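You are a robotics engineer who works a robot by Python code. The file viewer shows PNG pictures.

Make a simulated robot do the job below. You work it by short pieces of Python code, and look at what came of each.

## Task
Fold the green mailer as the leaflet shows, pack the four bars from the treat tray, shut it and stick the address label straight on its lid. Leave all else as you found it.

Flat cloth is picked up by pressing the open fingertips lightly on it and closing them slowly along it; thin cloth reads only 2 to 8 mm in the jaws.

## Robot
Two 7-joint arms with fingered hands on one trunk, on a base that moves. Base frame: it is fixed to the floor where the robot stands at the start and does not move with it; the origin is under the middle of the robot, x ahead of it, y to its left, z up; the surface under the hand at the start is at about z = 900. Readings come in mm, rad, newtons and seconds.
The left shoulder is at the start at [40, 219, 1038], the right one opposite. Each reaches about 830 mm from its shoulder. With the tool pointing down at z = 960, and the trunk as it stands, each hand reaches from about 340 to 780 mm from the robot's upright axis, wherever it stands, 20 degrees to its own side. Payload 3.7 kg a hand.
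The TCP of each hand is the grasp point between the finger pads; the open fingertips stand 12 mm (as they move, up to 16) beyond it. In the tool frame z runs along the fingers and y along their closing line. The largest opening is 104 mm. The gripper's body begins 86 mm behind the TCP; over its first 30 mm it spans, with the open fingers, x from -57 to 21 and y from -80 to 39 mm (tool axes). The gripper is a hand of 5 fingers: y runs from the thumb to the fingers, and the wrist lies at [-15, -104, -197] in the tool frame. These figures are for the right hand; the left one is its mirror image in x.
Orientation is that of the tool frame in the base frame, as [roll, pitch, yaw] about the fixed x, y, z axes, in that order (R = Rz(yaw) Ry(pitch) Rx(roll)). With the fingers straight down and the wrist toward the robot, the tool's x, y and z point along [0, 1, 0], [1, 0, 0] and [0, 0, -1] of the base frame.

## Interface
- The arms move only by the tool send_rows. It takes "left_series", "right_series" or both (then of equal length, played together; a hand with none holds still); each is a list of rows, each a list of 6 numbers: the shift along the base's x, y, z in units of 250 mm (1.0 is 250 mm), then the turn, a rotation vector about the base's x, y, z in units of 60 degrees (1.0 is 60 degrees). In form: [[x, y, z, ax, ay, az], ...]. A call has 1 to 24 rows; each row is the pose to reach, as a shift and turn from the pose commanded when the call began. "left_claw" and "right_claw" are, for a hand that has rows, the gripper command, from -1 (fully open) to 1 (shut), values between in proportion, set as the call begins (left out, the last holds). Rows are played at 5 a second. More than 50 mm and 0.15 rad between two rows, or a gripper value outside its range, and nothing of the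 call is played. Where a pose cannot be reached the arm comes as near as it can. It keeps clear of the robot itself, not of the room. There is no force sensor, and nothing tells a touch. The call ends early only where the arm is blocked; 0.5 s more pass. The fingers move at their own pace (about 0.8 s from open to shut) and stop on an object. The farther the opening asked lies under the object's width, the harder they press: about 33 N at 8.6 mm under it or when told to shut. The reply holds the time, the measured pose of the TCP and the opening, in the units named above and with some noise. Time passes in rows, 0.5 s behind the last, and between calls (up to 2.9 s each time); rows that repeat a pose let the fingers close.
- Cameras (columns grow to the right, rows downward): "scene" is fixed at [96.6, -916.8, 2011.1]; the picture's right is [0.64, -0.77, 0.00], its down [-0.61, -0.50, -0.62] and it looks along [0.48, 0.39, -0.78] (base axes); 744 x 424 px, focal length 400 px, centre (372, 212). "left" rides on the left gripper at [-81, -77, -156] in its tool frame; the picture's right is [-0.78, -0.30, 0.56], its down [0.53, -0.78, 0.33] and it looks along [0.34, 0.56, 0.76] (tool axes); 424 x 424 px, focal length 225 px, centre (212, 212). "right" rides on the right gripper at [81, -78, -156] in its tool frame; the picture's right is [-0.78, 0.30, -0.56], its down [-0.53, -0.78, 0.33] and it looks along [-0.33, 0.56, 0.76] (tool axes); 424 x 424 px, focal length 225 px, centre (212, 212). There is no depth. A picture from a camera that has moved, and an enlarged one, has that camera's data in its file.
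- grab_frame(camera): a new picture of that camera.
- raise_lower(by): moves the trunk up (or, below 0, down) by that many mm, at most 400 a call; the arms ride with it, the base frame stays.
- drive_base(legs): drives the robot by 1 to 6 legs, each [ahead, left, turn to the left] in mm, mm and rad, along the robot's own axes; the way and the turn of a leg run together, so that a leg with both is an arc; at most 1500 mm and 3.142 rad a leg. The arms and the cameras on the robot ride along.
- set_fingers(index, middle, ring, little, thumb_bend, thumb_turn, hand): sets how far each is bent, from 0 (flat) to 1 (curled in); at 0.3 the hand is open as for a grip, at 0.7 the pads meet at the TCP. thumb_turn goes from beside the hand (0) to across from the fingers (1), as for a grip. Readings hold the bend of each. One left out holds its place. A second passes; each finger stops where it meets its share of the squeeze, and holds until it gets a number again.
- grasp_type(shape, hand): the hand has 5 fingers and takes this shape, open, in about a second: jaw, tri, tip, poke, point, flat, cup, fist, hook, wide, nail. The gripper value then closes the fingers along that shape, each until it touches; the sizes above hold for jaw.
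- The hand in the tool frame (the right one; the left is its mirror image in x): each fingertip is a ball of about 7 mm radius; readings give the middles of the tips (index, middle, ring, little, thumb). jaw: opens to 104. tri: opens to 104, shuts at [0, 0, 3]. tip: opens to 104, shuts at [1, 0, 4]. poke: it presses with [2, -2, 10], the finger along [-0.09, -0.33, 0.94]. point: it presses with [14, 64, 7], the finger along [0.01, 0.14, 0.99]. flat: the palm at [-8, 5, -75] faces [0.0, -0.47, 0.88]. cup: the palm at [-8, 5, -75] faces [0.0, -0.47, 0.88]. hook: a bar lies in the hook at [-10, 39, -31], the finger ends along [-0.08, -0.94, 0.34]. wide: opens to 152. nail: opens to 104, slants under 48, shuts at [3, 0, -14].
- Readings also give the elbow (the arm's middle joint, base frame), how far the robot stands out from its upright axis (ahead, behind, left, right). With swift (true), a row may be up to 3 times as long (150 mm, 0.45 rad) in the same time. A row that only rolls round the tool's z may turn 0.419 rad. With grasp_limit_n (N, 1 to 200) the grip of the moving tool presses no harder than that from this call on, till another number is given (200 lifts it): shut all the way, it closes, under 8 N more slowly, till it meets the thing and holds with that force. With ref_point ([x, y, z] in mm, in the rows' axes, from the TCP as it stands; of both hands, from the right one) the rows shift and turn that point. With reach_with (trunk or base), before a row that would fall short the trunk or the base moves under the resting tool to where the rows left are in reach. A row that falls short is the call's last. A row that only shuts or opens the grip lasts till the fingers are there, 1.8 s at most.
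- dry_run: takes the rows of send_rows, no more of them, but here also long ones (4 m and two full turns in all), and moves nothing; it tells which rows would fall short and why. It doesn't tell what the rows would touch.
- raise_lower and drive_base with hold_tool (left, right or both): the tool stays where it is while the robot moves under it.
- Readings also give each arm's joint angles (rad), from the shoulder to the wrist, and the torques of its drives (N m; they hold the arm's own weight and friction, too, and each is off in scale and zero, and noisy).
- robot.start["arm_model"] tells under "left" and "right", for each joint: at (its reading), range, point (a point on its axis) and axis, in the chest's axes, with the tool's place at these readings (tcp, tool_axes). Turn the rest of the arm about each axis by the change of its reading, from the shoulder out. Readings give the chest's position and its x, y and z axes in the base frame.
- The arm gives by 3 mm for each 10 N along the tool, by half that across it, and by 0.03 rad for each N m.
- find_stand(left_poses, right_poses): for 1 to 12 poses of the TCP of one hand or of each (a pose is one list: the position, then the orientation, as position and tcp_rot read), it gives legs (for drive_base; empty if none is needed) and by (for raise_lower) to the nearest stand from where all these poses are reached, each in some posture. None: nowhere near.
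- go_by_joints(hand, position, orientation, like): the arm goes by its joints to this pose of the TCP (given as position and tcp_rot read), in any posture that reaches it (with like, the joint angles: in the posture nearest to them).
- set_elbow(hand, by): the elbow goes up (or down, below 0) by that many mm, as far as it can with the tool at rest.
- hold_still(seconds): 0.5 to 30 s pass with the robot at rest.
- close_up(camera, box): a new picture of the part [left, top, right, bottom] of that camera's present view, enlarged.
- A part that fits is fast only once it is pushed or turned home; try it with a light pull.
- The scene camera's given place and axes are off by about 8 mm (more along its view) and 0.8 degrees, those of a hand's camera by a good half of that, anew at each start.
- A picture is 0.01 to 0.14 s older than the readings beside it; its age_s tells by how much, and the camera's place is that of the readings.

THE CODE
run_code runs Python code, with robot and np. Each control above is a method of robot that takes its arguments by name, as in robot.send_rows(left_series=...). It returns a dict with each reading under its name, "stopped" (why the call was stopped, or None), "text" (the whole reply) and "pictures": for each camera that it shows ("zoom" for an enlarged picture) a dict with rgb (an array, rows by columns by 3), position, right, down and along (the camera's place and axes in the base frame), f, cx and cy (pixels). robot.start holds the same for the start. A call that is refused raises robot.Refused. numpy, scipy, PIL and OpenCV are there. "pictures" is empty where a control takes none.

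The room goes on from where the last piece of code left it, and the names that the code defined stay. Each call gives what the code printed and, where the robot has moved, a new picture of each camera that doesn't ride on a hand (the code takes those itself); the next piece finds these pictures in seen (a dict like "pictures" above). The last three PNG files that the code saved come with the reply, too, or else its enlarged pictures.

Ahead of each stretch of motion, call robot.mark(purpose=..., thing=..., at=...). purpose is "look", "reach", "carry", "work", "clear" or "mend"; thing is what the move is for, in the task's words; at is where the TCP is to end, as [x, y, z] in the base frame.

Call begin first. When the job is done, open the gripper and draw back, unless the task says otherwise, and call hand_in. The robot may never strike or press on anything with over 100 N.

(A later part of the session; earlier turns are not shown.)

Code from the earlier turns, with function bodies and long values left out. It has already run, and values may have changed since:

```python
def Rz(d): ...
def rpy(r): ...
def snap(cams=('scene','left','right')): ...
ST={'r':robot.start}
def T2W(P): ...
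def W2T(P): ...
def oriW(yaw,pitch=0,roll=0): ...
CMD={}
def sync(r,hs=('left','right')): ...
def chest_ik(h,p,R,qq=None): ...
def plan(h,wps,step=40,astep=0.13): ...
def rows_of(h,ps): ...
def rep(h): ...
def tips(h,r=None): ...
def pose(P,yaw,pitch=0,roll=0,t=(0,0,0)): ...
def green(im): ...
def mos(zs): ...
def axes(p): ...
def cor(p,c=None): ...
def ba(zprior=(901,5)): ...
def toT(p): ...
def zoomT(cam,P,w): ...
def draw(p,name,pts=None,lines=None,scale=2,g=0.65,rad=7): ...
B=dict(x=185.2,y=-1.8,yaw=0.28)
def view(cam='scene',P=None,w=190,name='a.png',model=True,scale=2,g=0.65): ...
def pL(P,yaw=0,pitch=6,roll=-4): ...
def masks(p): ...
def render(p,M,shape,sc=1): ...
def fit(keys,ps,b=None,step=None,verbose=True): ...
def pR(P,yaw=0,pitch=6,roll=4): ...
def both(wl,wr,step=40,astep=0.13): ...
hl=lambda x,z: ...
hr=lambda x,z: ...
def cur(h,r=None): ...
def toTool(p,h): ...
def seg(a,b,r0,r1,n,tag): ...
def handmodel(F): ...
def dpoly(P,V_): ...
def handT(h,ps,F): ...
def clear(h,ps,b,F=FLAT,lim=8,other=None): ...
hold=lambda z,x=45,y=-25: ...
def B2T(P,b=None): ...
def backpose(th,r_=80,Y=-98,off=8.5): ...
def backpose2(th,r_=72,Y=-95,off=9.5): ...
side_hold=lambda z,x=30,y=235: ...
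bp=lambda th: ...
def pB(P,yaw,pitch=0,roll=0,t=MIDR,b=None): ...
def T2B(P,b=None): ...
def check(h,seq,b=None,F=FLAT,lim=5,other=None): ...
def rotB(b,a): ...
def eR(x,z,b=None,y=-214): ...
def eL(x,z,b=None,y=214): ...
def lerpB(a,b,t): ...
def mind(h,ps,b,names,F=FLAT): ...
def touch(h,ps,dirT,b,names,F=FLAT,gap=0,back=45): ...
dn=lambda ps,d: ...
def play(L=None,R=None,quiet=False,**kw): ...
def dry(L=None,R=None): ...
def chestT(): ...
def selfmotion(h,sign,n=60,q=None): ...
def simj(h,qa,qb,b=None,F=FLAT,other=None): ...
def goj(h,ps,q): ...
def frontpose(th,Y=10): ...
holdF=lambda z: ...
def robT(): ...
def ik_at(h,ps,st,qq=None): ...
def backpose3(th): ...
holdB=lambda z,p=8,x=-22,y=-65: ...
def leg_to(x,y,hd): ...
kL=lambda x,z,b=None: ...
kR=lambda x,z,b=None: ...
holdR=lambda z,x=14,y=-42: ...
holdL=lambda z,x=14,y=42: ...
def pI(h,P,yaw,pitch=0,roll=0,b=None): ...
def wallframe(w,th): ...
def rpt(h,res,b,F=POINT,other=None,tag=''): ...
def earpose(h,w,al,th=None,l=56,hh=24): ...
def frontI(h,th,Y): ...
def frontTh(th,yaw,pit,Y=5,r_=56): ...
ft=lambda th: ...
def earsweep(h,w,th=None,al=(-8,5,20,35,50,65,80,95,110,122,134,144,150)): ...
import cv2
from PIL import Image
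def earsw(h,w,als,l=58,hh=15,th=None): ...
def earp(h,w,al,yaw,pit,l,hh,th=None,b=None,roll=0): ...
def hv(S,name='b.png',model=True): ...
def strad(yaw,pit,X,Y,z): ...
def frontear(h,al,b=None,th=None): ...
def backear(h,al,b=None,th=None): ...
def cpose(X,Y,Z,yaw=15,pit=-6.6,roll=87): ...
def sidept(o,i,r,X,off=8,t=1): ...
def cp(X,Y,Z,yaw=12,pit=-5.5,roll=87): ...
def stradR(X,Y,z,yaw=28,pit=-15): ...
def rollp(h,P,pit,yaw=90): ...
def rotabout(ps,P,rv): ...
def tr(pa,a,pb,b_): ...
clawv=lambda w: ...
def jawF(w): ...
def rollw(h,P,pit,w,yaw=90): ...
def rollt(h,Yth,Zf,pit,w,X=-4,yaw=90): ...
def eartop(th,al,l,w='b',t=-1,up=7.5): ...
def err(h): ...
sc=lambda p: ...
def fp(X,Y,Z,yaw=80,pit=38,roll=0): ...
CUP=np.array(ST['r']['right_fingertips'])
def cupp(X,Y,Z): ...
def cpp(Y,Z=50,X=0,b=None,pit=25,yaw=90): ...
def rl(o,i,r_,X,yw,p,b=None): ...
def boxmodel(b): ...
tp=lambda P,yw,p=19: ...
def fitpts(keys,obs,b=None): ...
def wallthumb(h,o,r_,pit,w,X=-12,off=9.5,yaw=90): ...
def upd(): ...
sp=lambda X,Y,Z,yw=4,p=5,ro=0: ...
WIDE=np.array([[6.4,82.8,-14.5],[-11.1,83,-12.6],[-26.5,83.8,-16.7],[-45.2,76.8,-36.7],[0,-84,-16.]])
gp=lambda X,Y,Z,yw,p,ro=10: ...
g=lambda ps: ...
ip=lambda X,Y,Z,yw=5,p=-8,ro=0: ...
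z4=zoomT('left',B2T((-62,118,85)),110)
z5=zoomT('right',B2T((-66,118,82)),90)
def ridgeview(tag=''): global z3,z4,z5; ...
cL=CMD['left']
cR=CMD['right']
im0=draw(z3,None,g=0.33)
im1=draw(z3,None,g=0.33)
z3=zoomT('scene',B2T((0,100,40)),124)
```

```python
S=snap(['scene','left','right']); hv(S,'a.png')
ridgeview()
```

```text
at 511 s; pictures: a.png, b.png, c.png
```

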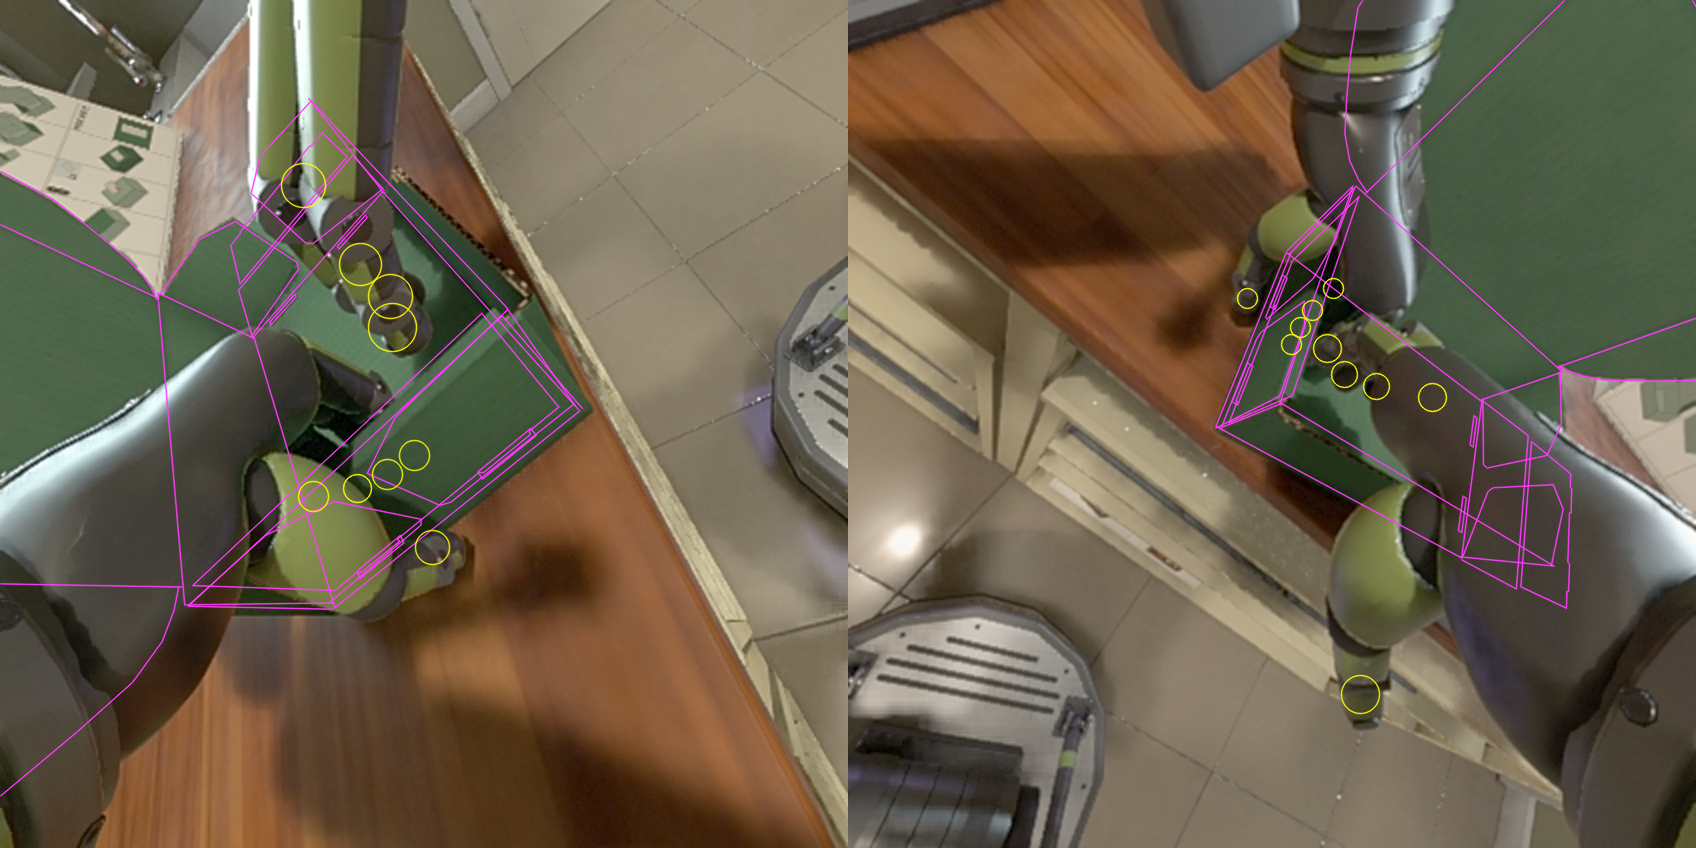

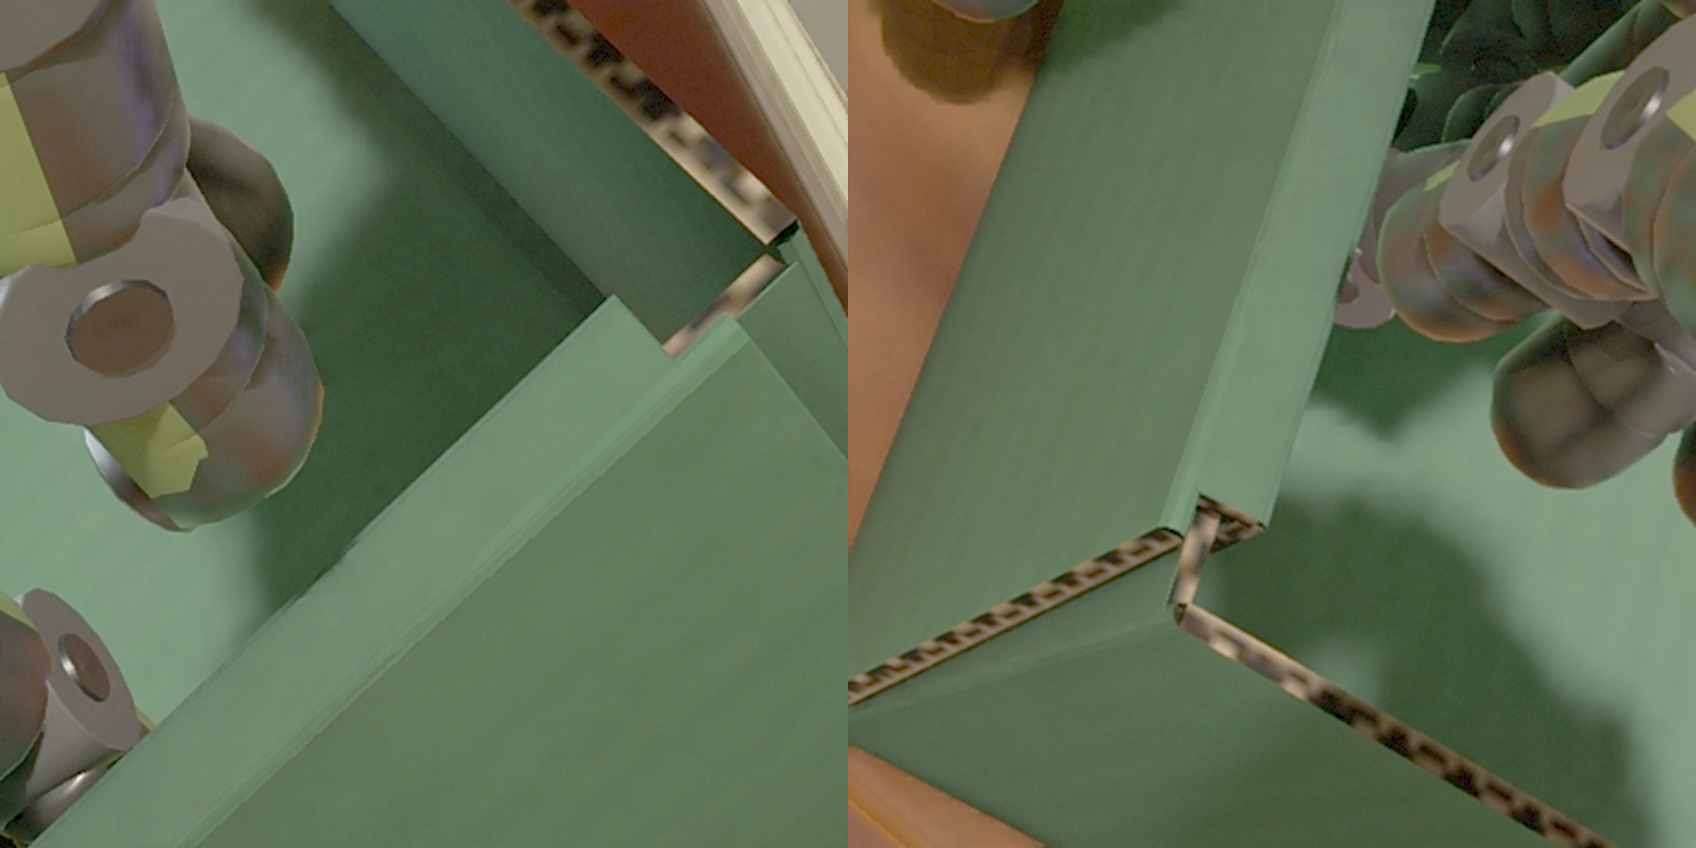

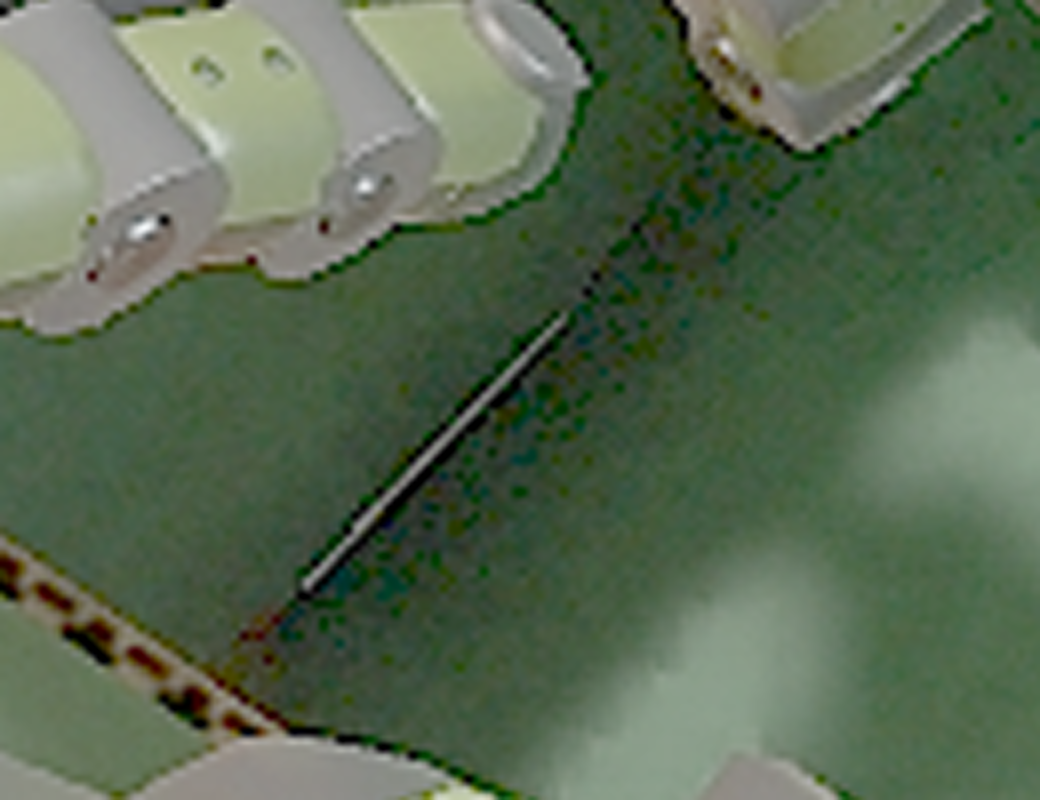

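```python
B['f']=84; B['efr']=73; B['ebr']=70
p_up=CMD['right']; print(T2B(tips('right')).round(1), T2B(tips('left')).round(1))
robot.mark(purpose='work',thing='left side wall of the mailer (press its tabs home)',at=list(map(float,dn(p_up,(0,2,-39))[0])))
r=play(R=plan('right',[dn(p_up,(0,1,-12)),dn(p_up,(0,2,-28)),dn(p_up,(0,2,-39))],step=14))
ridgeview()
```

```text
[[ -55.4  115.9  100.5]
 [ -59.5   99.8   96.4]
 [ -58.    82.4  100.8]
 [ -62.2   65.7  123.4]
 [-193.7   72.3  121.5]] [[-13.1 103.8  29.6]
 [  3.4 101.8  29.8]
 [ 19.3  98.4  32.1]
 [ 34.5  94.7  45.4]
 [ -1.4 143.7  29.3]]
right t 511.9 T [-70.4  60.7  55.5] err [-1.6 -0.7 -1.7] rot [-0.2 -0.2  0.1] w 131.1 tq [14.02, 0.7, 6.65, 0.57, -0.63, -0.04, -0.05]
   q [1.515, 0.323, -1.611, 2.073, 1.004, -1.695, 1.843]
at 512 s; pictures: scene, b.png, c.png
```

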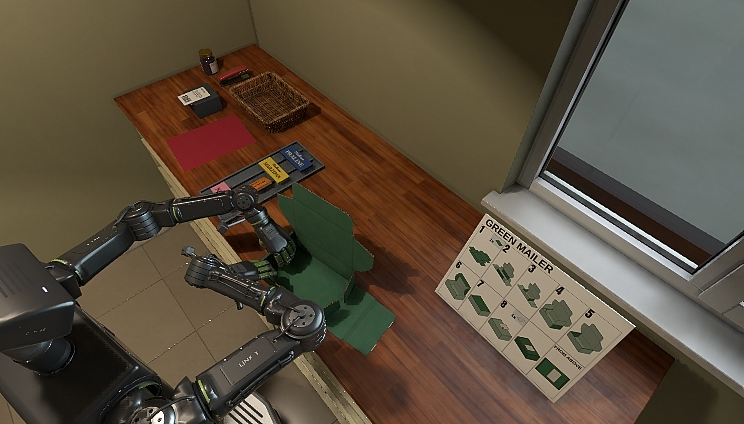

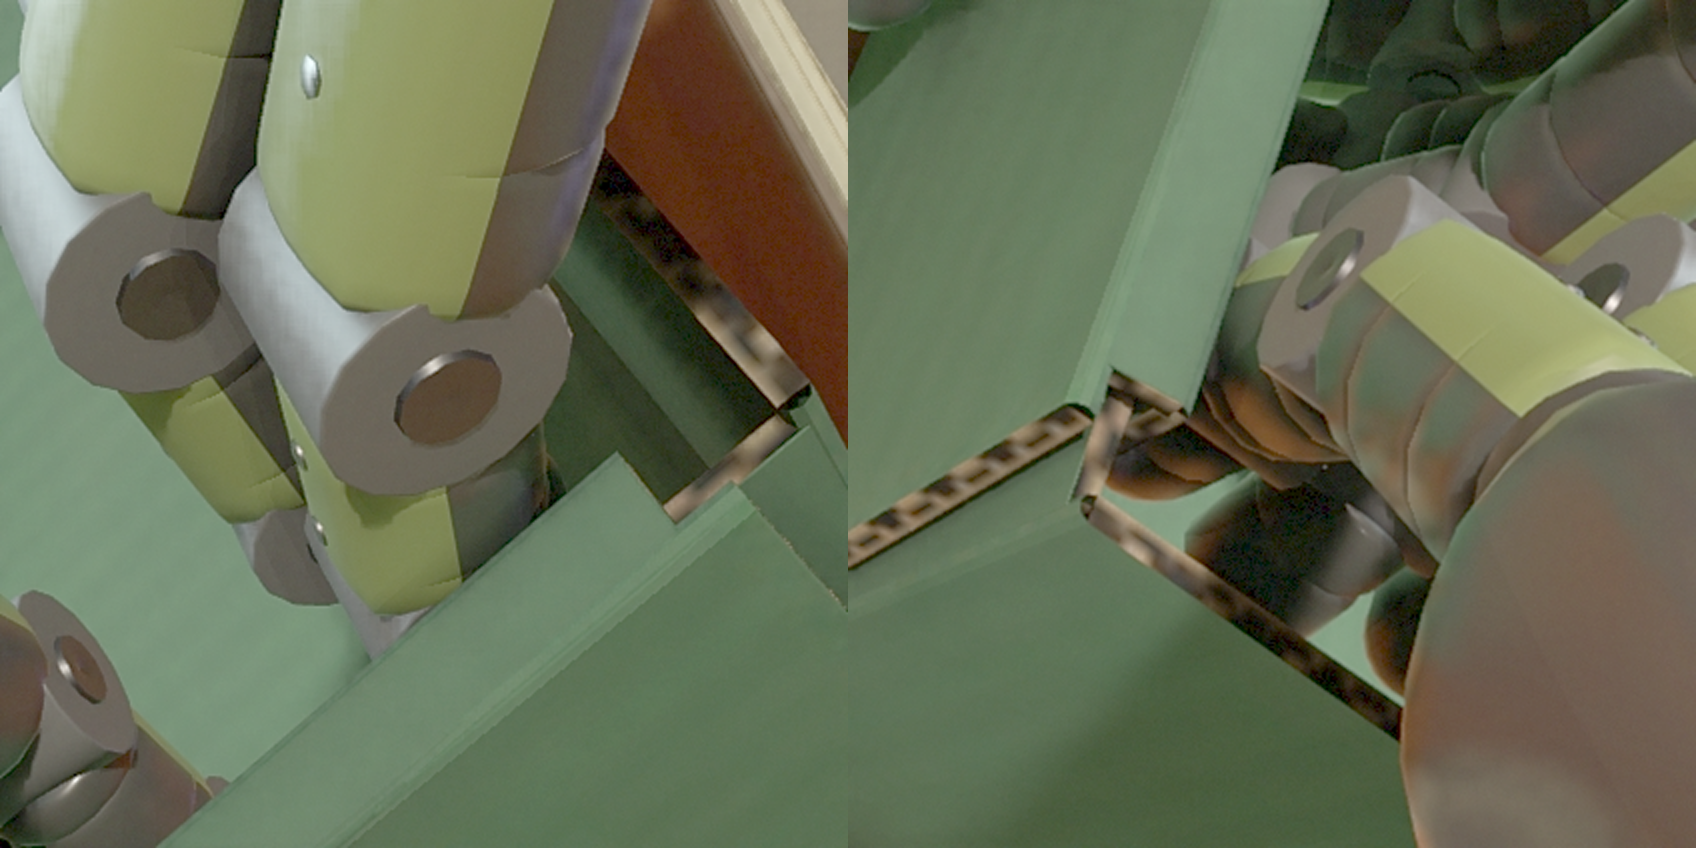

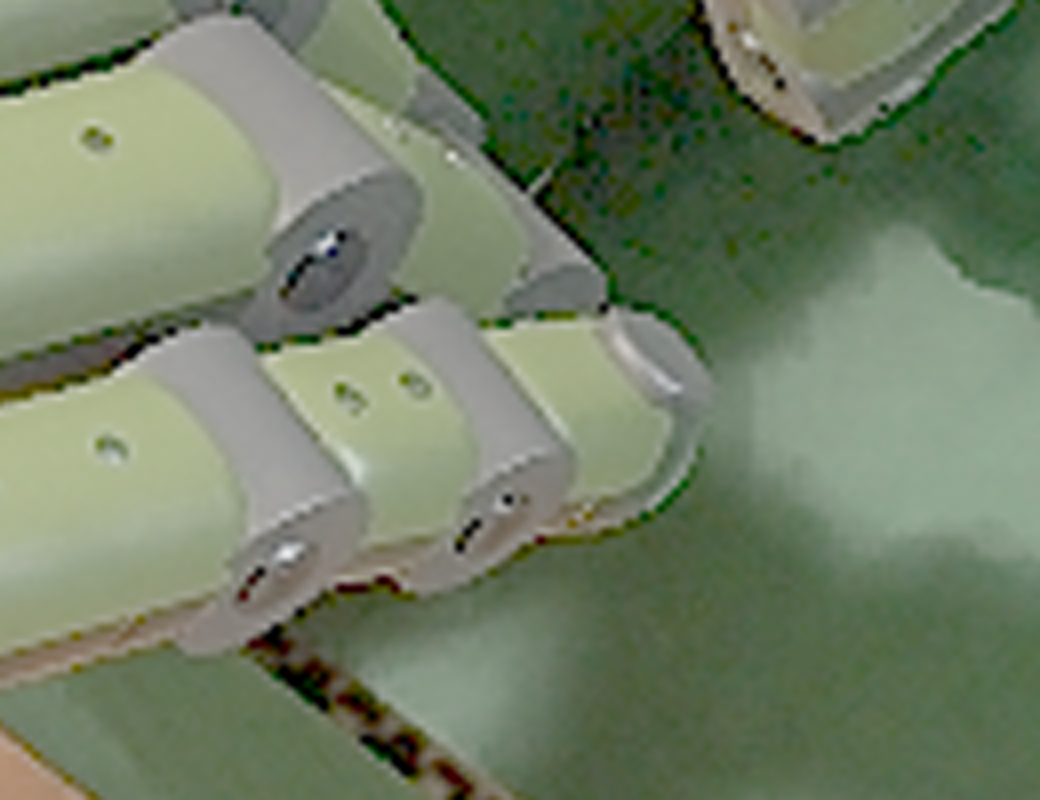

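```python
S=snap(['scene','left','right']); hv(S,'b.png'); z=view('scene',None,190,'a.png')
print(T2B(tips('right')).round(1))
```

```text
[[ -55.1  114.5   58.5]
 [ -60.    99.1   55.7]
 [ -58.5   81.6   60. ]
 [ -62.8   64.9   82.6]
 [-194.3   71.7   80.3]]
at 512 s; pictures: b.png, a.png
```

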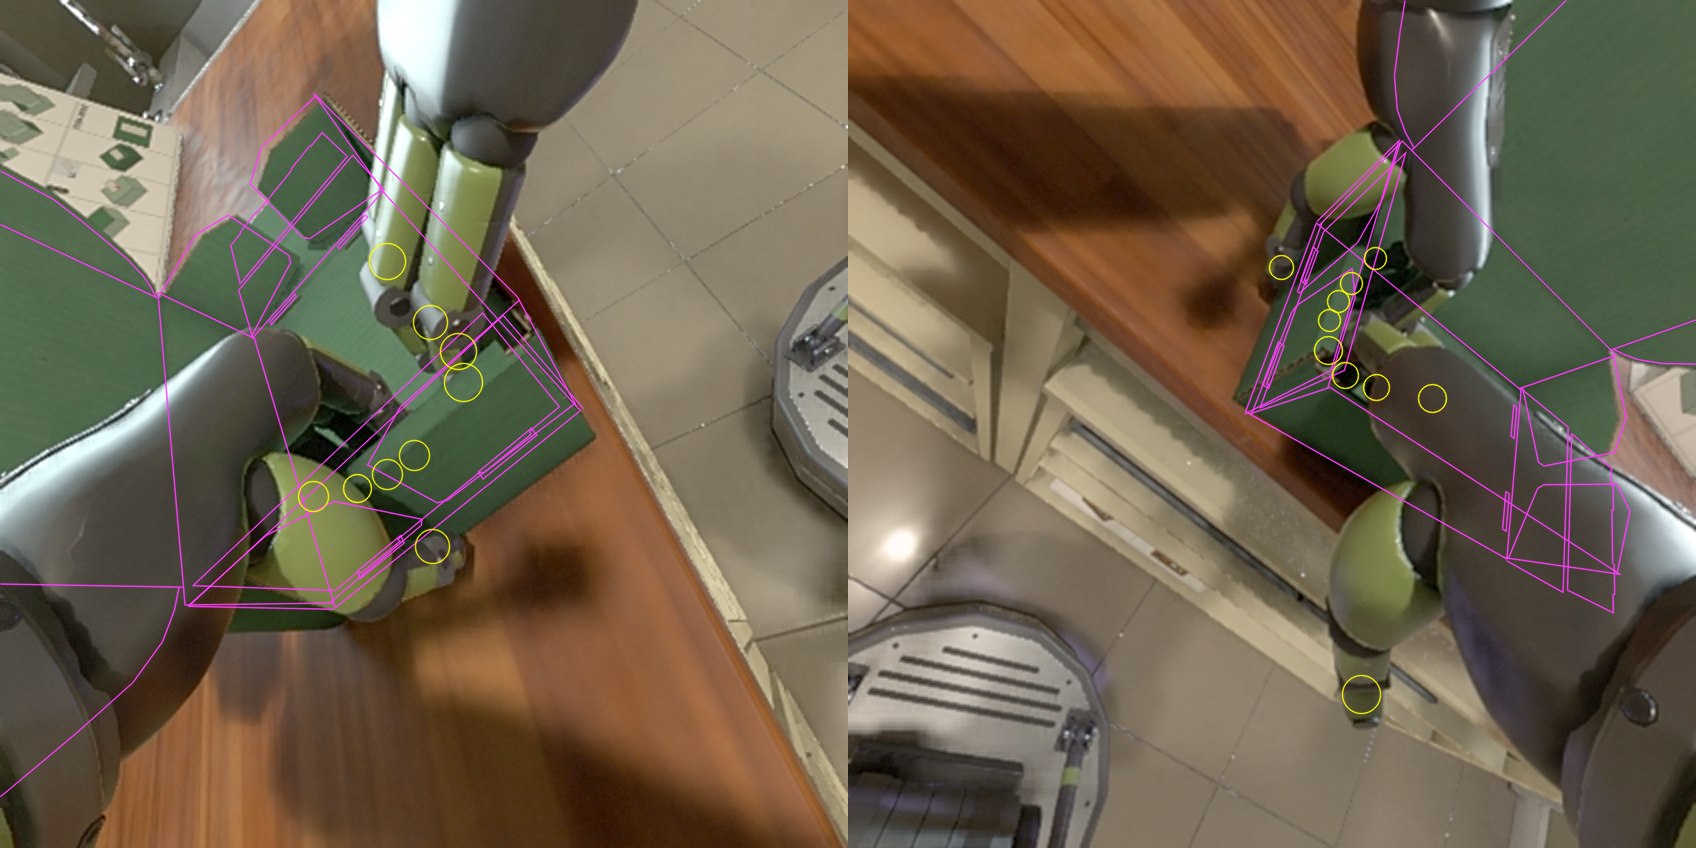

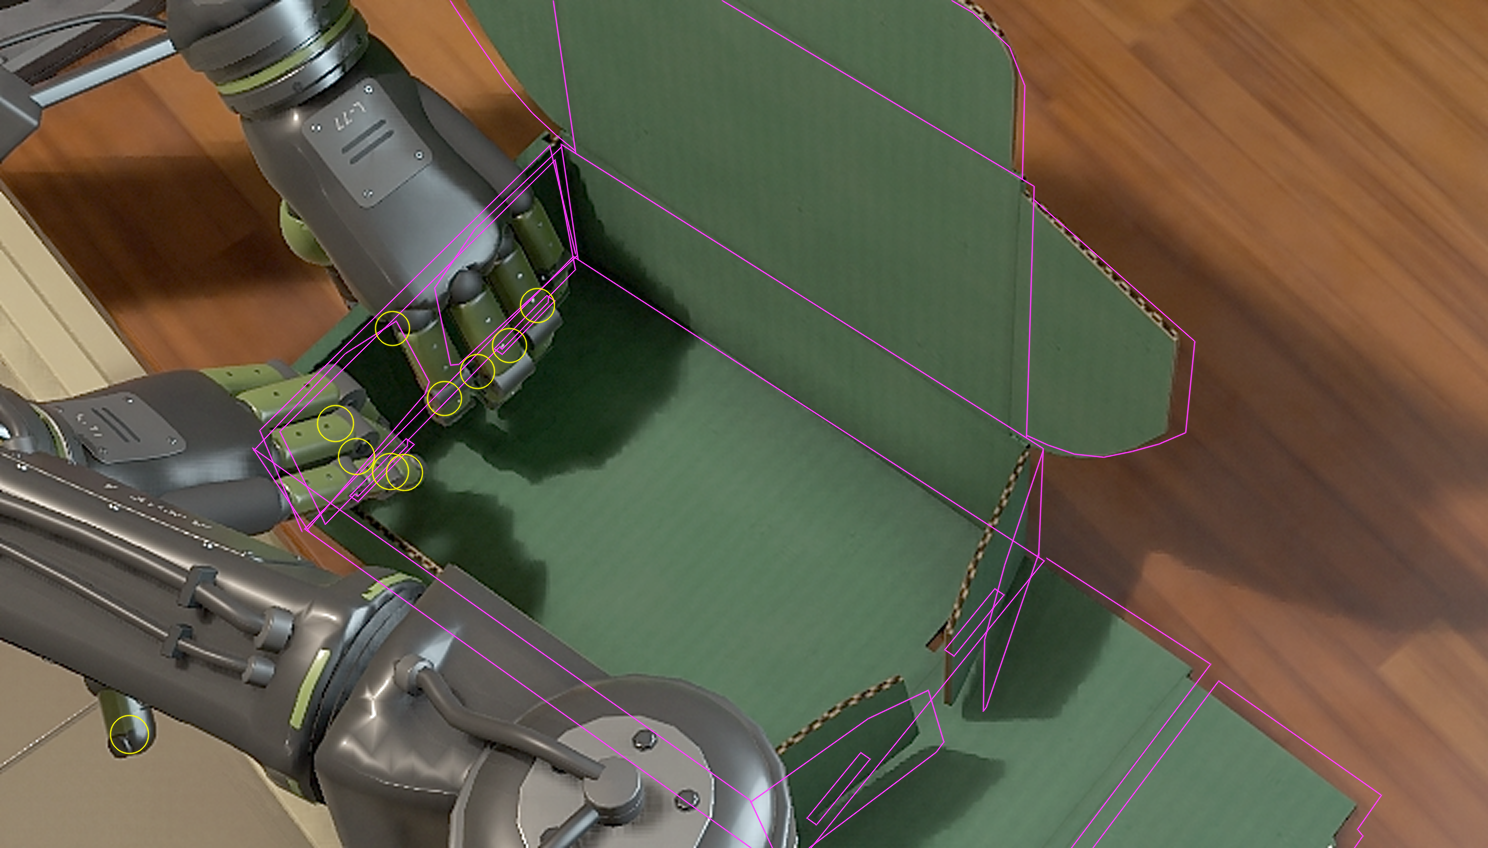

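```python
z=zoomT('scene',(B['x']+20,B['y']-40,80),300)
b=dict(B); b['y']+=9
fit(['x','y','yaw'],[z],b)
z2=zoomT('scene',(B['x']+40,B['y'],50),190)
draw(z2,'a.png',lines=list(boxmodel(b).values()))
Image.fromarray(np.hstack([draw(toT(S[c]),None,lines=list(boxmodel(b).values())) for c in ('left','right')])).save('b.png')
print(robT()); 
```

```text
fit 1732 {'x': 93.9, 'y': -13.4, 'yaw': 11.2, 'tilt': 0, 'b': 86.2, 'dr': 0, 'lid': 0.2, 'f': 84, 'ebl': 89, 'ebr': 70, 'efl': 89, 'efr': 73, 'ol': 90, 'il': 180, 'or': 0, 'ir': 0, 'roll': 0}
(np.float64(-449.625984881527), np.float64(-28.741498209328093), np.float64(13.967049723592735), np.float64(293.0))
at 512 s; pictures: a.png, b.png
```

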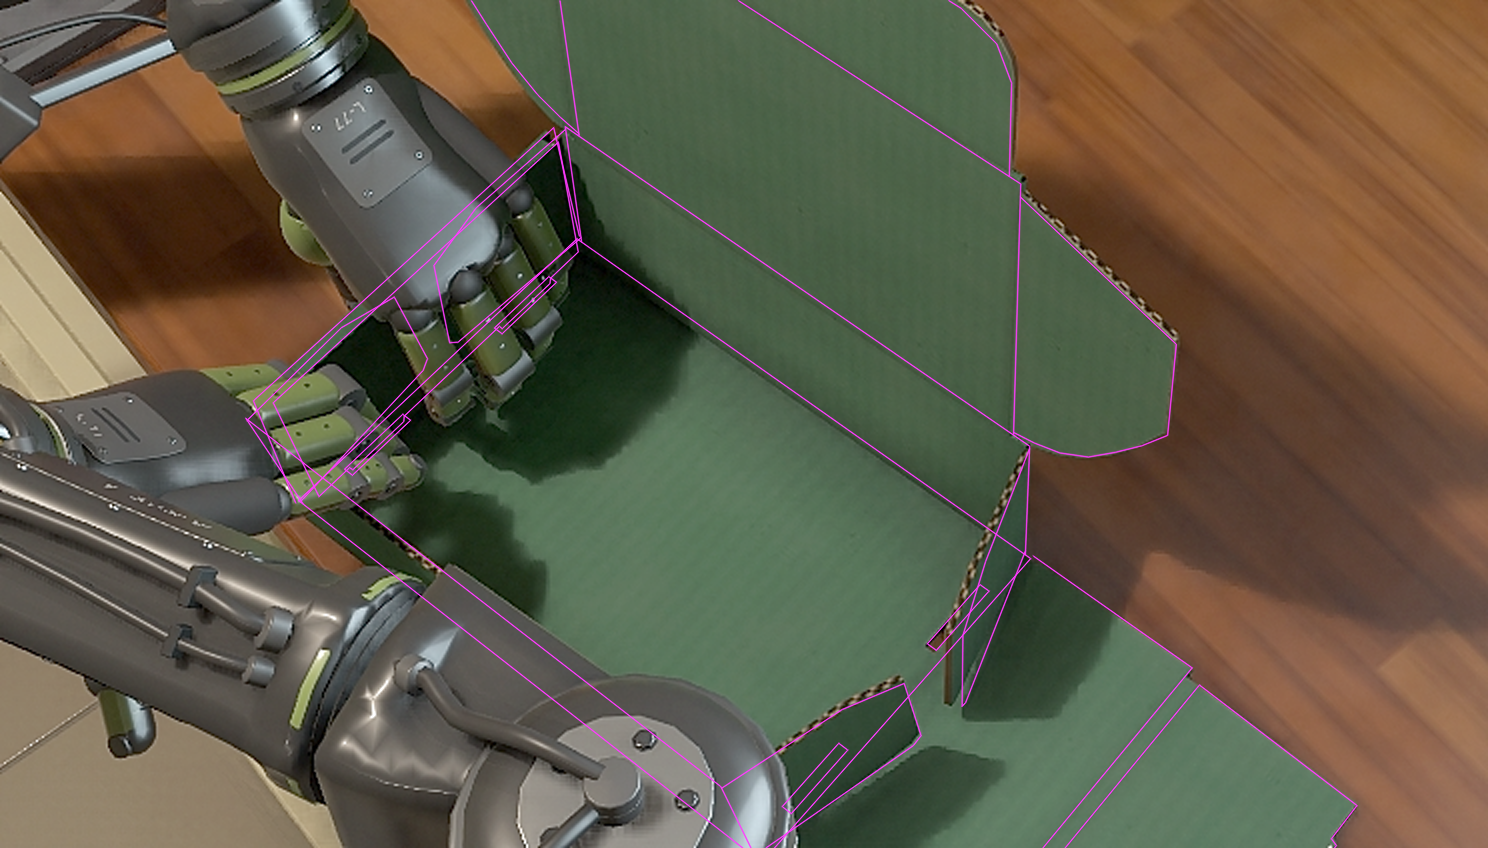

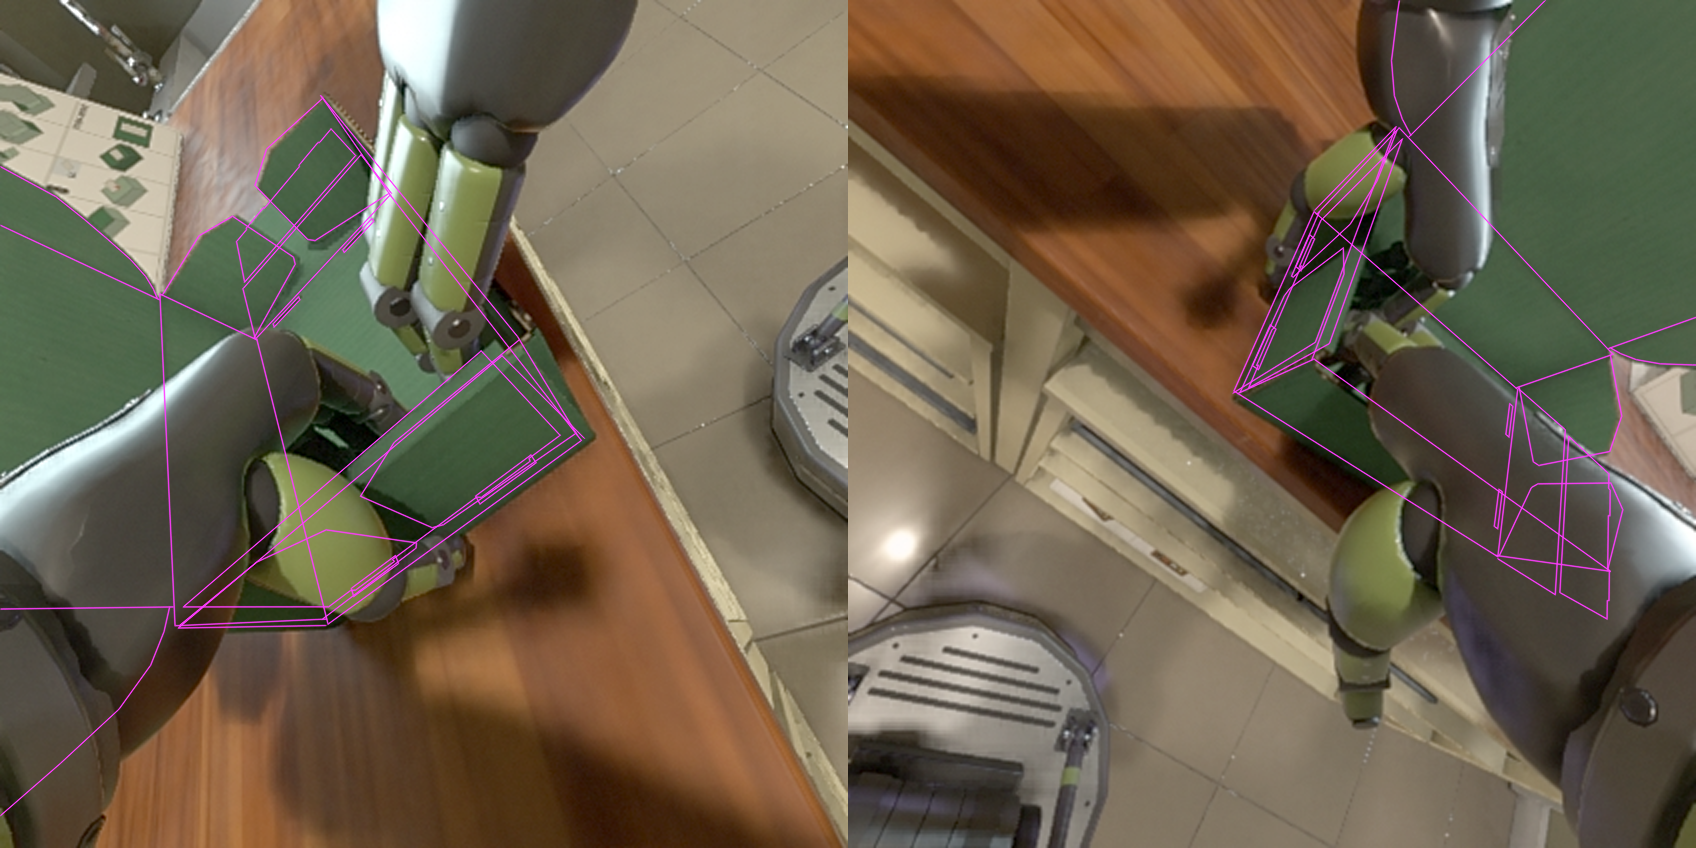

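```python
B.update(b); B['ebr']=75
Bsave=dict(B)
def qs(h,seq,st=None,q=None):
    q=ST['r'][h+'_joint angles'] if q is None else q
    out=[]
    for ps in seq:
        q,e,er=(chest_ik(h,*ps,qq=q) if st is None else ik_at(h,ps,st,q))
        out.append((np.round(q,2).tolist(),round(e,1)))
    return out
print([ (j['range']) for j in robot.start['arm_model']['left']['joints']] if 'joints' in robot.start['arm_model']['left'] else robot.start['arm_model']['left'])
print(ST['r']['left_joint angles'],ST['r']['right_joint angles'])
b1=dict(B,x=55,y=-5,yaw=-6)
L0=[holdL(120,8,40),holdL(13,8,40)]
B.update(b1)
L1=[holdL(13,8,40),holdL(120,8,40),pB((-55,-115,110),8,-8,0,WIDE[0]*[-1,1,1])]
Rr=[cpp(-160,50,-8),cpp(-66,49,3),cpp(-160,110,-8),tp((-62,-272,-4),52),tp((-30,-244,-20),50),rl(20,12,32,-55,52,20),rl(58,31,42,-26,72,22),rl(86,28,52,-9,86,25),rollp('right',(-4,-118,104),22),rollt('right',129,82,19.5,61),rollt('right',129,28,0,19)]
B.update(Bsave)
for st in (None,(-452,-31,0,293),(-470,-60,-6,293)):
    print(st)
    for x in qs('left',L0+L1,st): print('  L',x)
    for x in qs('right',Rr,st): print('  R',x)
```

```text
{'at': [1.77395, 0.75433, -0.74543, 1.4591, 1.15855, -2.01184, 0.47735], 'range': [[-1.15192, 2.96706], [-0.40143, 2.56563], [-2.56563, 2.56563], [0.03491, 2.51327], [-2.86234, 2.86234], [-2.00713, 2.00713], [-3.00197, 3.00197]], 'point': [[38.0, 150.1, 0.7], [38.0, 218.6, 0.8], [105.9, 283.8, 14.9], [270.4, 425.9, 64.2], [319.8, 401.7, 142.7], [396.0, 319.0, 307.0], [429.2, 319.1, 263.2]], 'axis': [[0.0, -1.0, -0.0005], [-0.2036, -0.0005, 0.979], [-0.7135, -0.6847, -0.1487], [0.6308, -0.5353, -0.5618], [-0.3827, 0.4153, -0.8253], [-0.3658, -0.8884, -0.2774], [-0.6038, -0.0003, 0.7971]], 'slides': [False, False, False, False, False, False, False], 'tcp': [500.9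, 304.1, 110.0], 'tool_axes': [[-0.0004, 1.0, 0.0001], [1.0, 0.0004, 0.0025], [0.0025, 0.0001, -1.0]]}
[1.279, 0.307, -1.25, 1.164, 1.749, -1.269, -0.988] [1.515, 0.323, -1.611, 2.073, 1.004, -1.695, 1.843]
None
  L ([1.45, 0.11, -1.23, 1.02, 1.74, -1.28, -0.75], np.float64(0.0))
  L ([1.28, 0.1, -1.29, 0.97, 1.68, -1.14, -0.87], np.float64(0.0))
  L ([1.28, 0.09, -1.27, 0.92, 1.78, -1.31, -1.17], np.float64(0.2))
  L ([1.44, 0.1, -1.21, 0.97, 1.84, -1.44, -1.04], np.float64(0.0))
  L ([1.57, -0.18, -1.49, 1.79, 1.08, -1.73, 1.7], np.float64(0.0))
  R ([1.35, 1.43, -1.89, 1.61, 2.86, -0.88, -1.89], np.float64(0.1))
  R ([1.37, 1.25, -1.89, 1.68, 2.84, -0.66, -1.77], np.float64(0.2))
  R ([1.54, 1.51, -1.9, 1.7, 2.74, -0.93, -1.67], np.float64(0.0))
  R ([1.52, 2.01, -2.28, 2.02, 2.81, -0.43, -1.92], np.float64(0.0))
  R ([1.68, 1.89, -2.45, 2.02, 2.86, -0.28, -1.93], np.float64(0.0))
  R ([1.34, 1.95, -2.04, 2.21, 2.79, -0.16, -1.71], np.float64(0.0))
  R ([1.04, 1.73, -1.41, 2.03, 2.6, -0.55, -1.39], np.float64(0.0))
  R ([1.06, 1.44, -1.28, 1.81, 2.52, -0.79, -1.34], np.float64(0.0))
  R ([1.12, 1.4, -1.27, 1.84, 2.4, -0.84, -1.21], np.float64(0.0))
  R ([1.2, 1.19, -1.33, 1.87, 2.12, -0.74, -0.9], np.float64(0.3))
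  R ([1.35, 1.09, -1.49, 1.86, 1.77, -0.92, -0.58], np.float64(0.0))
(-452, -31, 0, 293)
  L ([1.4, 0.51, -1.21, 1.35, 1.71, -1.23, -0.57], np.float64(0.0))
  L ([1.22, 0.5, -1.26, 1.31, 1.64, -1.07, -0.68], np.float64(0.0))
  L ([1.21, 0.49, -1.24, 1.28, 1.77, -1.23, -1.0], np.float64(0.2))
  L ([1.39, 0.5, -1.19, 1.32, 1.84, -1.38, -0.87], np.float64(0.0))
  L ([1.5, 0.05, -1.44, 1.96, 1.06, -1.87, 1.83], np.float64(0.1))
  R ([1.77, 0.86, -2.55, 1.41, 0.25, 0.93, 0.95], np.float64(0.0))
  R ([1.72, 0.69, -2.45, 1.45, 0.34, 0.75, 0.98], np.float64(0.0))
  R ([1.95, 0.92, -2.56, 1.51, 0.16, 0.93, 1.1], np.float64(0.0))
  R ([1.86, 1.6, -2.57, 1.95, -0.31, 0.36, 1.31], np.float64(0.1))
  R ([1.58, 1.42, -2.37, 1.93, 0.2, 0.22, 0.89], np.float64(0.0))
  R ([1.97, 1.54, -2.57, 2.12, -0.85, 0.14, 2.02], np.float64(0.1))
  R ([1.91, 1.25, -2.28, 1.87, -0.41, 0.52, 1.7], np.float64(0.2))
  R ([1.76, 0.97, -2.12, 1.6, -0.21, 0.75, 1.52], np.float64(0.0))
  R ([1.83, 0.92, -2.15, 1.63, -0.26, 0.76, 1.58], np.float64(0.0))
  R ([1.82, 0.72, -2.15, 1.64, -0.26, 0.58, 1.68], np.float64(0.2))
  R ([1.98, 0.49, -2.42, 1.61, -0.4, 0.54, 1.93], np.float64(0.0))
(-470, -60, -6, 293)
  L ([1.37, 0.7, -1.17, 1.39, 1.74, -1.25, -0.61], np.float64(0.1))
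  L ([1.18, 0.69, -1.21, 1.35, 1.68, -1.08, -0.73], np.float64(0.0))
  L ([1.18, 0.68, -1.2, 1.32, 1.81, -1.24, -1.04], np.float64(0.2))
  L ([1.36, 0.69, -1.15, 1.36, 1.87, -1.4, -0.91], np.float64(0.0))
  L ([1.47, 0.25, -1.4, 2.07, 1.06, -1.91, 1.82], np.float64(0.0))
  R ([1.7, 0.61, -2.49, 1.27, 0.33, 0.95, 0.98], np.float64(0.3))
  R ([1.67, 0.44, -2.42, 1.26, 0.39, 0.8, 1.03], np.float64(0.0))
  R ([1.87, 0.64, -2.53, 1.36, 0.31, 0.95, 1.07], np.float64(0.0))
  R ([1.76, 1.25, -2.52, 1.92, 0.24, 0.26, 0.91], np.float64(0.3))
  R ([1.52, 1.16, -2.27, 1.87, 0.38, 0.16, 0.81], np.float64(0.1))
  R ([1.76, 1.21, -2.38, 2.05, 0.4, 0.01, 0.91], np.float64(0.0))
  R ([2.01, 0.85, -2.51, 1.76, 0.23, 0.47, 1.25], np.float64(0.0))
  R ([1.87, 0.61, -2.38, 1.43, 0.24, 0.77, 1.25], np.float64(0.0))
  R ([1.93, 0.55, -2.4, 1.45, 0.21, 0.78, 1.3], np.float64(0.0))
  R ([1.9, 0.35, -2.36, 1.43, 0.25, 0.64, 1.37], np.float64(0.2))
  R ([2.0, 0.13, -2.57, 1.38, 0.12, 0.61, 1.6], np.float64(0.0))
at 512 s; pictures: none, as the robot has not moved
```

```python
print(CUP)
def earang(ps,b,F=CUP):
    out=[]
    for k in ('efr','ebr'):
        a=178
        while a>40 and mind('right',ps,dict(b,**{k:a}),[k],F)[0]>0: a-=1
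        out.append((a,mind('right',ps,dict(b,**{k:a}),[k],F)[1]))
    return out
for Y,Z,X in ((-142,51,4),(-100,50,3.5),(-80,49,3),(-66,49,3),(-60,49,3),(-66,49,9),(-66,49,-3),(-56,49,3)):
    ps=cpp(Y,Z,X,b1); print(Y,X,earang(ps,b1),clear('right',ps,b1,CUP,6,other=(pB((8,40,13),-88,1.2,0,(0,0,0),b1),jawF(56))))
for x,y in ((8,40),(4,30),(0,30)):
  print(clear('left',holdL(17,x,y),B,jawF(56),15),clear('left',holdL(120,x,y),B,jawF(56),15))
```

```text
[[ 19.2  96.1 -24.2]
 [ -8.8 107.7 -19. ]
 [-37.5  97.2 -22.5]
 [-62.7  67.  -29.1]
 [ 52.8  40.4 -34.3]]
-142 4 [(66, 'efr:index'), (77, 'ebr:middle')] {'ebr': ('middle', -0.7)}
-100 3.5 [(105, 'efr:index'), (109, 'ebr:ring')] {'efr': ('index', -7.3), 'ebr': ('ring', -6.8)}
-80 3 [(122, 'efr:index'), (128, 'ebr:ring')] {'efr': ('index', -7.7), 'ebr': ('ring', -9.1)}
-66 3 [(131, 'efr:index'), (137, 'ebr:ring')] {'efr': ('index', -8.0), 'ebr': ('ring', -8.9)}
-60 3 [(135, 'efr:index'), (142, 'ebr:little')] {'efr': ('thumb', -8.7), 'ebr': ('little', -8.9)}
-66 9 [(128, 'efr:index'), (145, 'ebr:little')] {'efr': ('index', -9.1), 'ebr': ('little', -9.0)}
-66 -3 [(135, 'efr:index'), (134, 'ebr:ring')] {'efr': ('index', -8.1), 'ebr': ('ring', -10.4)}
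-56 3 [(136, 'efr:index'), (146, 'ebr:little')] {'efr': ('index', -10.2), 'ebr': ('ring', -9.4)}
{'base': ('middle', 0.4), 'ebl': ('thumb', 12.5), 'dl': ('wrist', 14.3), 'ol': ('thumb', 13.6), 'il': ('thumb', 7.1), 'table': ('middle', 3.0)} {}
{'base': ('middle', 0.4), 'table': ('middle', 3.0)} {}
{'base': ('middle', 0.4), 'table': ('middle', 3.0)} {}
at 512 s; pictures: none, as the robot has not moved
```

```python
b1=dict(B,x=66,y=-5,yaw=-9)
oth=(pB((4,34,13),-88,1.2,0,(0,0,0),b1),jawF(56))
def ea(ps,b,F=CUP):
    C,Rd,tg=handT('right',ps,F); out=[]
    for k in ('efr','ebr'):
        for a in range(176,40,-2):
            d=dpoly(C,boxmodel(dict(b,**{k:a}))[k])-Rd-1
            if d.min()<0: break
        out.append((a,str(tg[d.argmin()])))
    return out
for yw in (100,108):
  for Y in (-56,-46,-38):
    for X in (-10,-4):
        ps=cpp(Y,46,X,b1,22,yw); c=clear('right',ps,b1,CUP,6,other=oth); c.pop('efr',0); c.pop('ebr',0)
        print(yw,Y,X,ea(ps,b1),c,qs('right',[ps],None,[1.37, 1.25, -1.6, 1.68, 2.7, -0.66, -1.77]))
```

```text
100 -56 -10 [(140, 'index'), (146, 'little')] {} [([1.3, 1.17, -1.74, 1.59, 2.66, -0.8, -1.65], np.float64(0.0))]
100 -56 -4 [(136, 'index'), (152, 'little')] {} [([1.3, 1.16, -1.74, 1.56, 2.66, -0.82, -1.65], np.float64(0.0))]
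100 -46 -10 [(144, 'index'), (152, 'little')] {'other': ('ring', 'middle', 23.5)} [([1.31, 1.15, -1.74, 1.59, 2.65, -0.78, -1.63], np.float64(0.0))]
100 -46 -4 [(140, 'index'), (158, 'little')] {'other': ('middle', 'middle', 22.0)} [([1.31, 1.14, -1.74, 1.56, 2.66, -0.8, -1.63], np.float64(0.0))]
100 -38 -10 [(146, 'index'), (156, 'little')] {'other': ('ring', 'middle', 15.8)} [([1.31, 1.14, -1.75, 1.59, 2.65, -0.77, -1.62], np.float64(0.0))]
100 -38 -4 [(138, 'index'), (160, 'little')] {'other': ('middle', 'middle', 15.4)} [([1.31, 1.12, -1.74, 1.56, 2.65, -0.78, -1.62], np.float64(0.0))]
108 -56 -10 [(136, 'index'), (154, 'little')] {} [([1.31, 1.08, -1.72, 1.42, 2.67, -1.0, -1.72], np.float64(0.0))]
108 -56 -4 [(132, 'index'), (162, 'little')] {} [([1.31, 1.06, -1.72, 1.38, 2.67, -1.01, -1.73], np.float64(0.0))]
108 -46 -10 [(142, 'index'), (158, 'little')] {'other': ('ring', 'middle', 19.5)} [([1.31, 1.06, -1.72, 1.42, 2.66, -0.98, -1.71], np.float64(0.0))]
108 -46 -4 [(138, 'index'), (164, 'little')] {'other': ('ring', 'middle', 21.0)} [([1.31, 1.04, -1.72, 1.38, 2.67, -1.0, -1.71], np.float64(0.0))]
108 -38 -10 [(144, 'index'), (162, 'little')] {'other': ('ring', 'middle', 11.8)} [([1.31, 1.04, -1.72, 1.42, 2.66, -0.97, -1.7], np.float64(0.0))]
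108 -38 -4 [(136, 'index'), (166, 'little')] {'other': ('ring', 'middle', 13.7)} [([1.31, 1.03, -1.72, 1.38, 2.67, -0.98, -1.7], np.float64(0.0))]
at 512 s; pictures: none, as the robot has not moved
```

```python
def dB(ps,d,b=None): return dn(ps,Rz((b or B)['yaw'])@np.array(d,float))
print(T2B(tips('left')).round(1))
pr,pl=CMD['right'],CMD['left']
Rpre=cpp(-190,125,-20,b1,20,80)
wl=[dB(pl,(0,4,0)),dB(pl,(0,4,30)),dB(pl,(0,2,78)),holdL(112,4,60),holdL(70,4,34),holdL(22,4,34)]
wr=[dB(pr,(0,-16,4)),dB(pr,(-4,-30,62)),pB((-70,-10,135),15,0,0,WIDE[0]),pB((-70,-90,140),38,10,0,WIDE[0]),pB((-55,-150,135),60,16,0,WIDE[0]),Rpre]
Q=both(wl,wr); print(len(Q['L']))
WF=np.array(ST['r']['right_fingertips'])
for i,(a,c) in enumerate(zip(Q['L'],Q['R'])):
    x=clear('left',a,B,jawF(56),6,other=(c,WF)); y=clear('right',c,B,WF,6)
    if x or y: print(i,x,y)
print(clear('right',Rpre,B,CUP,20),clear('right',Rpre,b1,CUP,20))
dry(**Q)
```

```text
[[-19.4  94.9  29.6]
 [ -2.8  93.6  29.8]
 [ 13.2  90.8  32.1]
 [ 28.5  87.7  45.4]
 [ -9.3 135.2  29.3]]
17
0 {'other': ('index', 'index', 20.9)} {}
1 {'other': ('index', 'index', 21.9)} {}
2 {'other': ('index', 'index', 24.9)} {}
16 {'base': ('middle', 5.4)} {}
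{} {}
every row is in reach
at 512 s; pictures: scene
```

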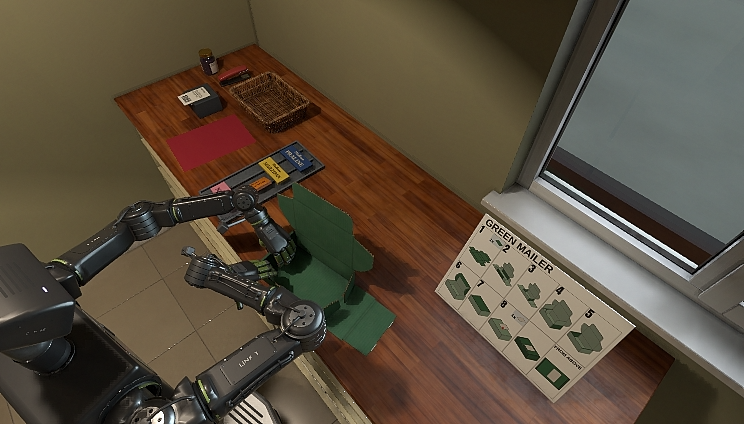

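```python
robot.mark(purpose='reach',thing='base of the mailer (left hand) and its right ears (right hand)',at=list(map(float,wl[-1][0])))
r=play(**Q,left_claw=clawv(56))
z=view('scene',None,190,'a.png'); z3=zoomT('scene',B2T((0,100,40)),124); draw(z3,'c.png',g=0.4)
print(T2B(tips('left')).round(1))
```

```text
left t 515.8 T [91.1 20.3 25.6] err [-0.1 -0.4  3.6] rot [-0.5 -0.5 -0.3] w 55.6 tq [17.9, -0.43, 5.78, 2.86, 0.62, 0.46, 0.16]
   q [1.29, 0.113, -1.292, 1.005, 1.689, -1.133, -0.85]
right t 515.8 T [ -21.8 -277.3   69.8] err [ 0.8 -1.1 -0.5] rot [-0.2 -0.5 -0.2] w 131.1 tq [4.18, 2.06, 6.36, 0.67, 0.47, 0.35, 0.05]
   q [1.37, 1.761, -1.655, 1.99, 2.496, -0.74, -1.346]
[[-1.5 -1.6 23.2]
 [15.1 -0.8 22.5]
 [32.3 -2.1 26.9]
 [48.1 -1.8 39.6]
 [ 2.6 69.1 21.2]]
at 516 s; pictures: scene, a.png, c.png
```

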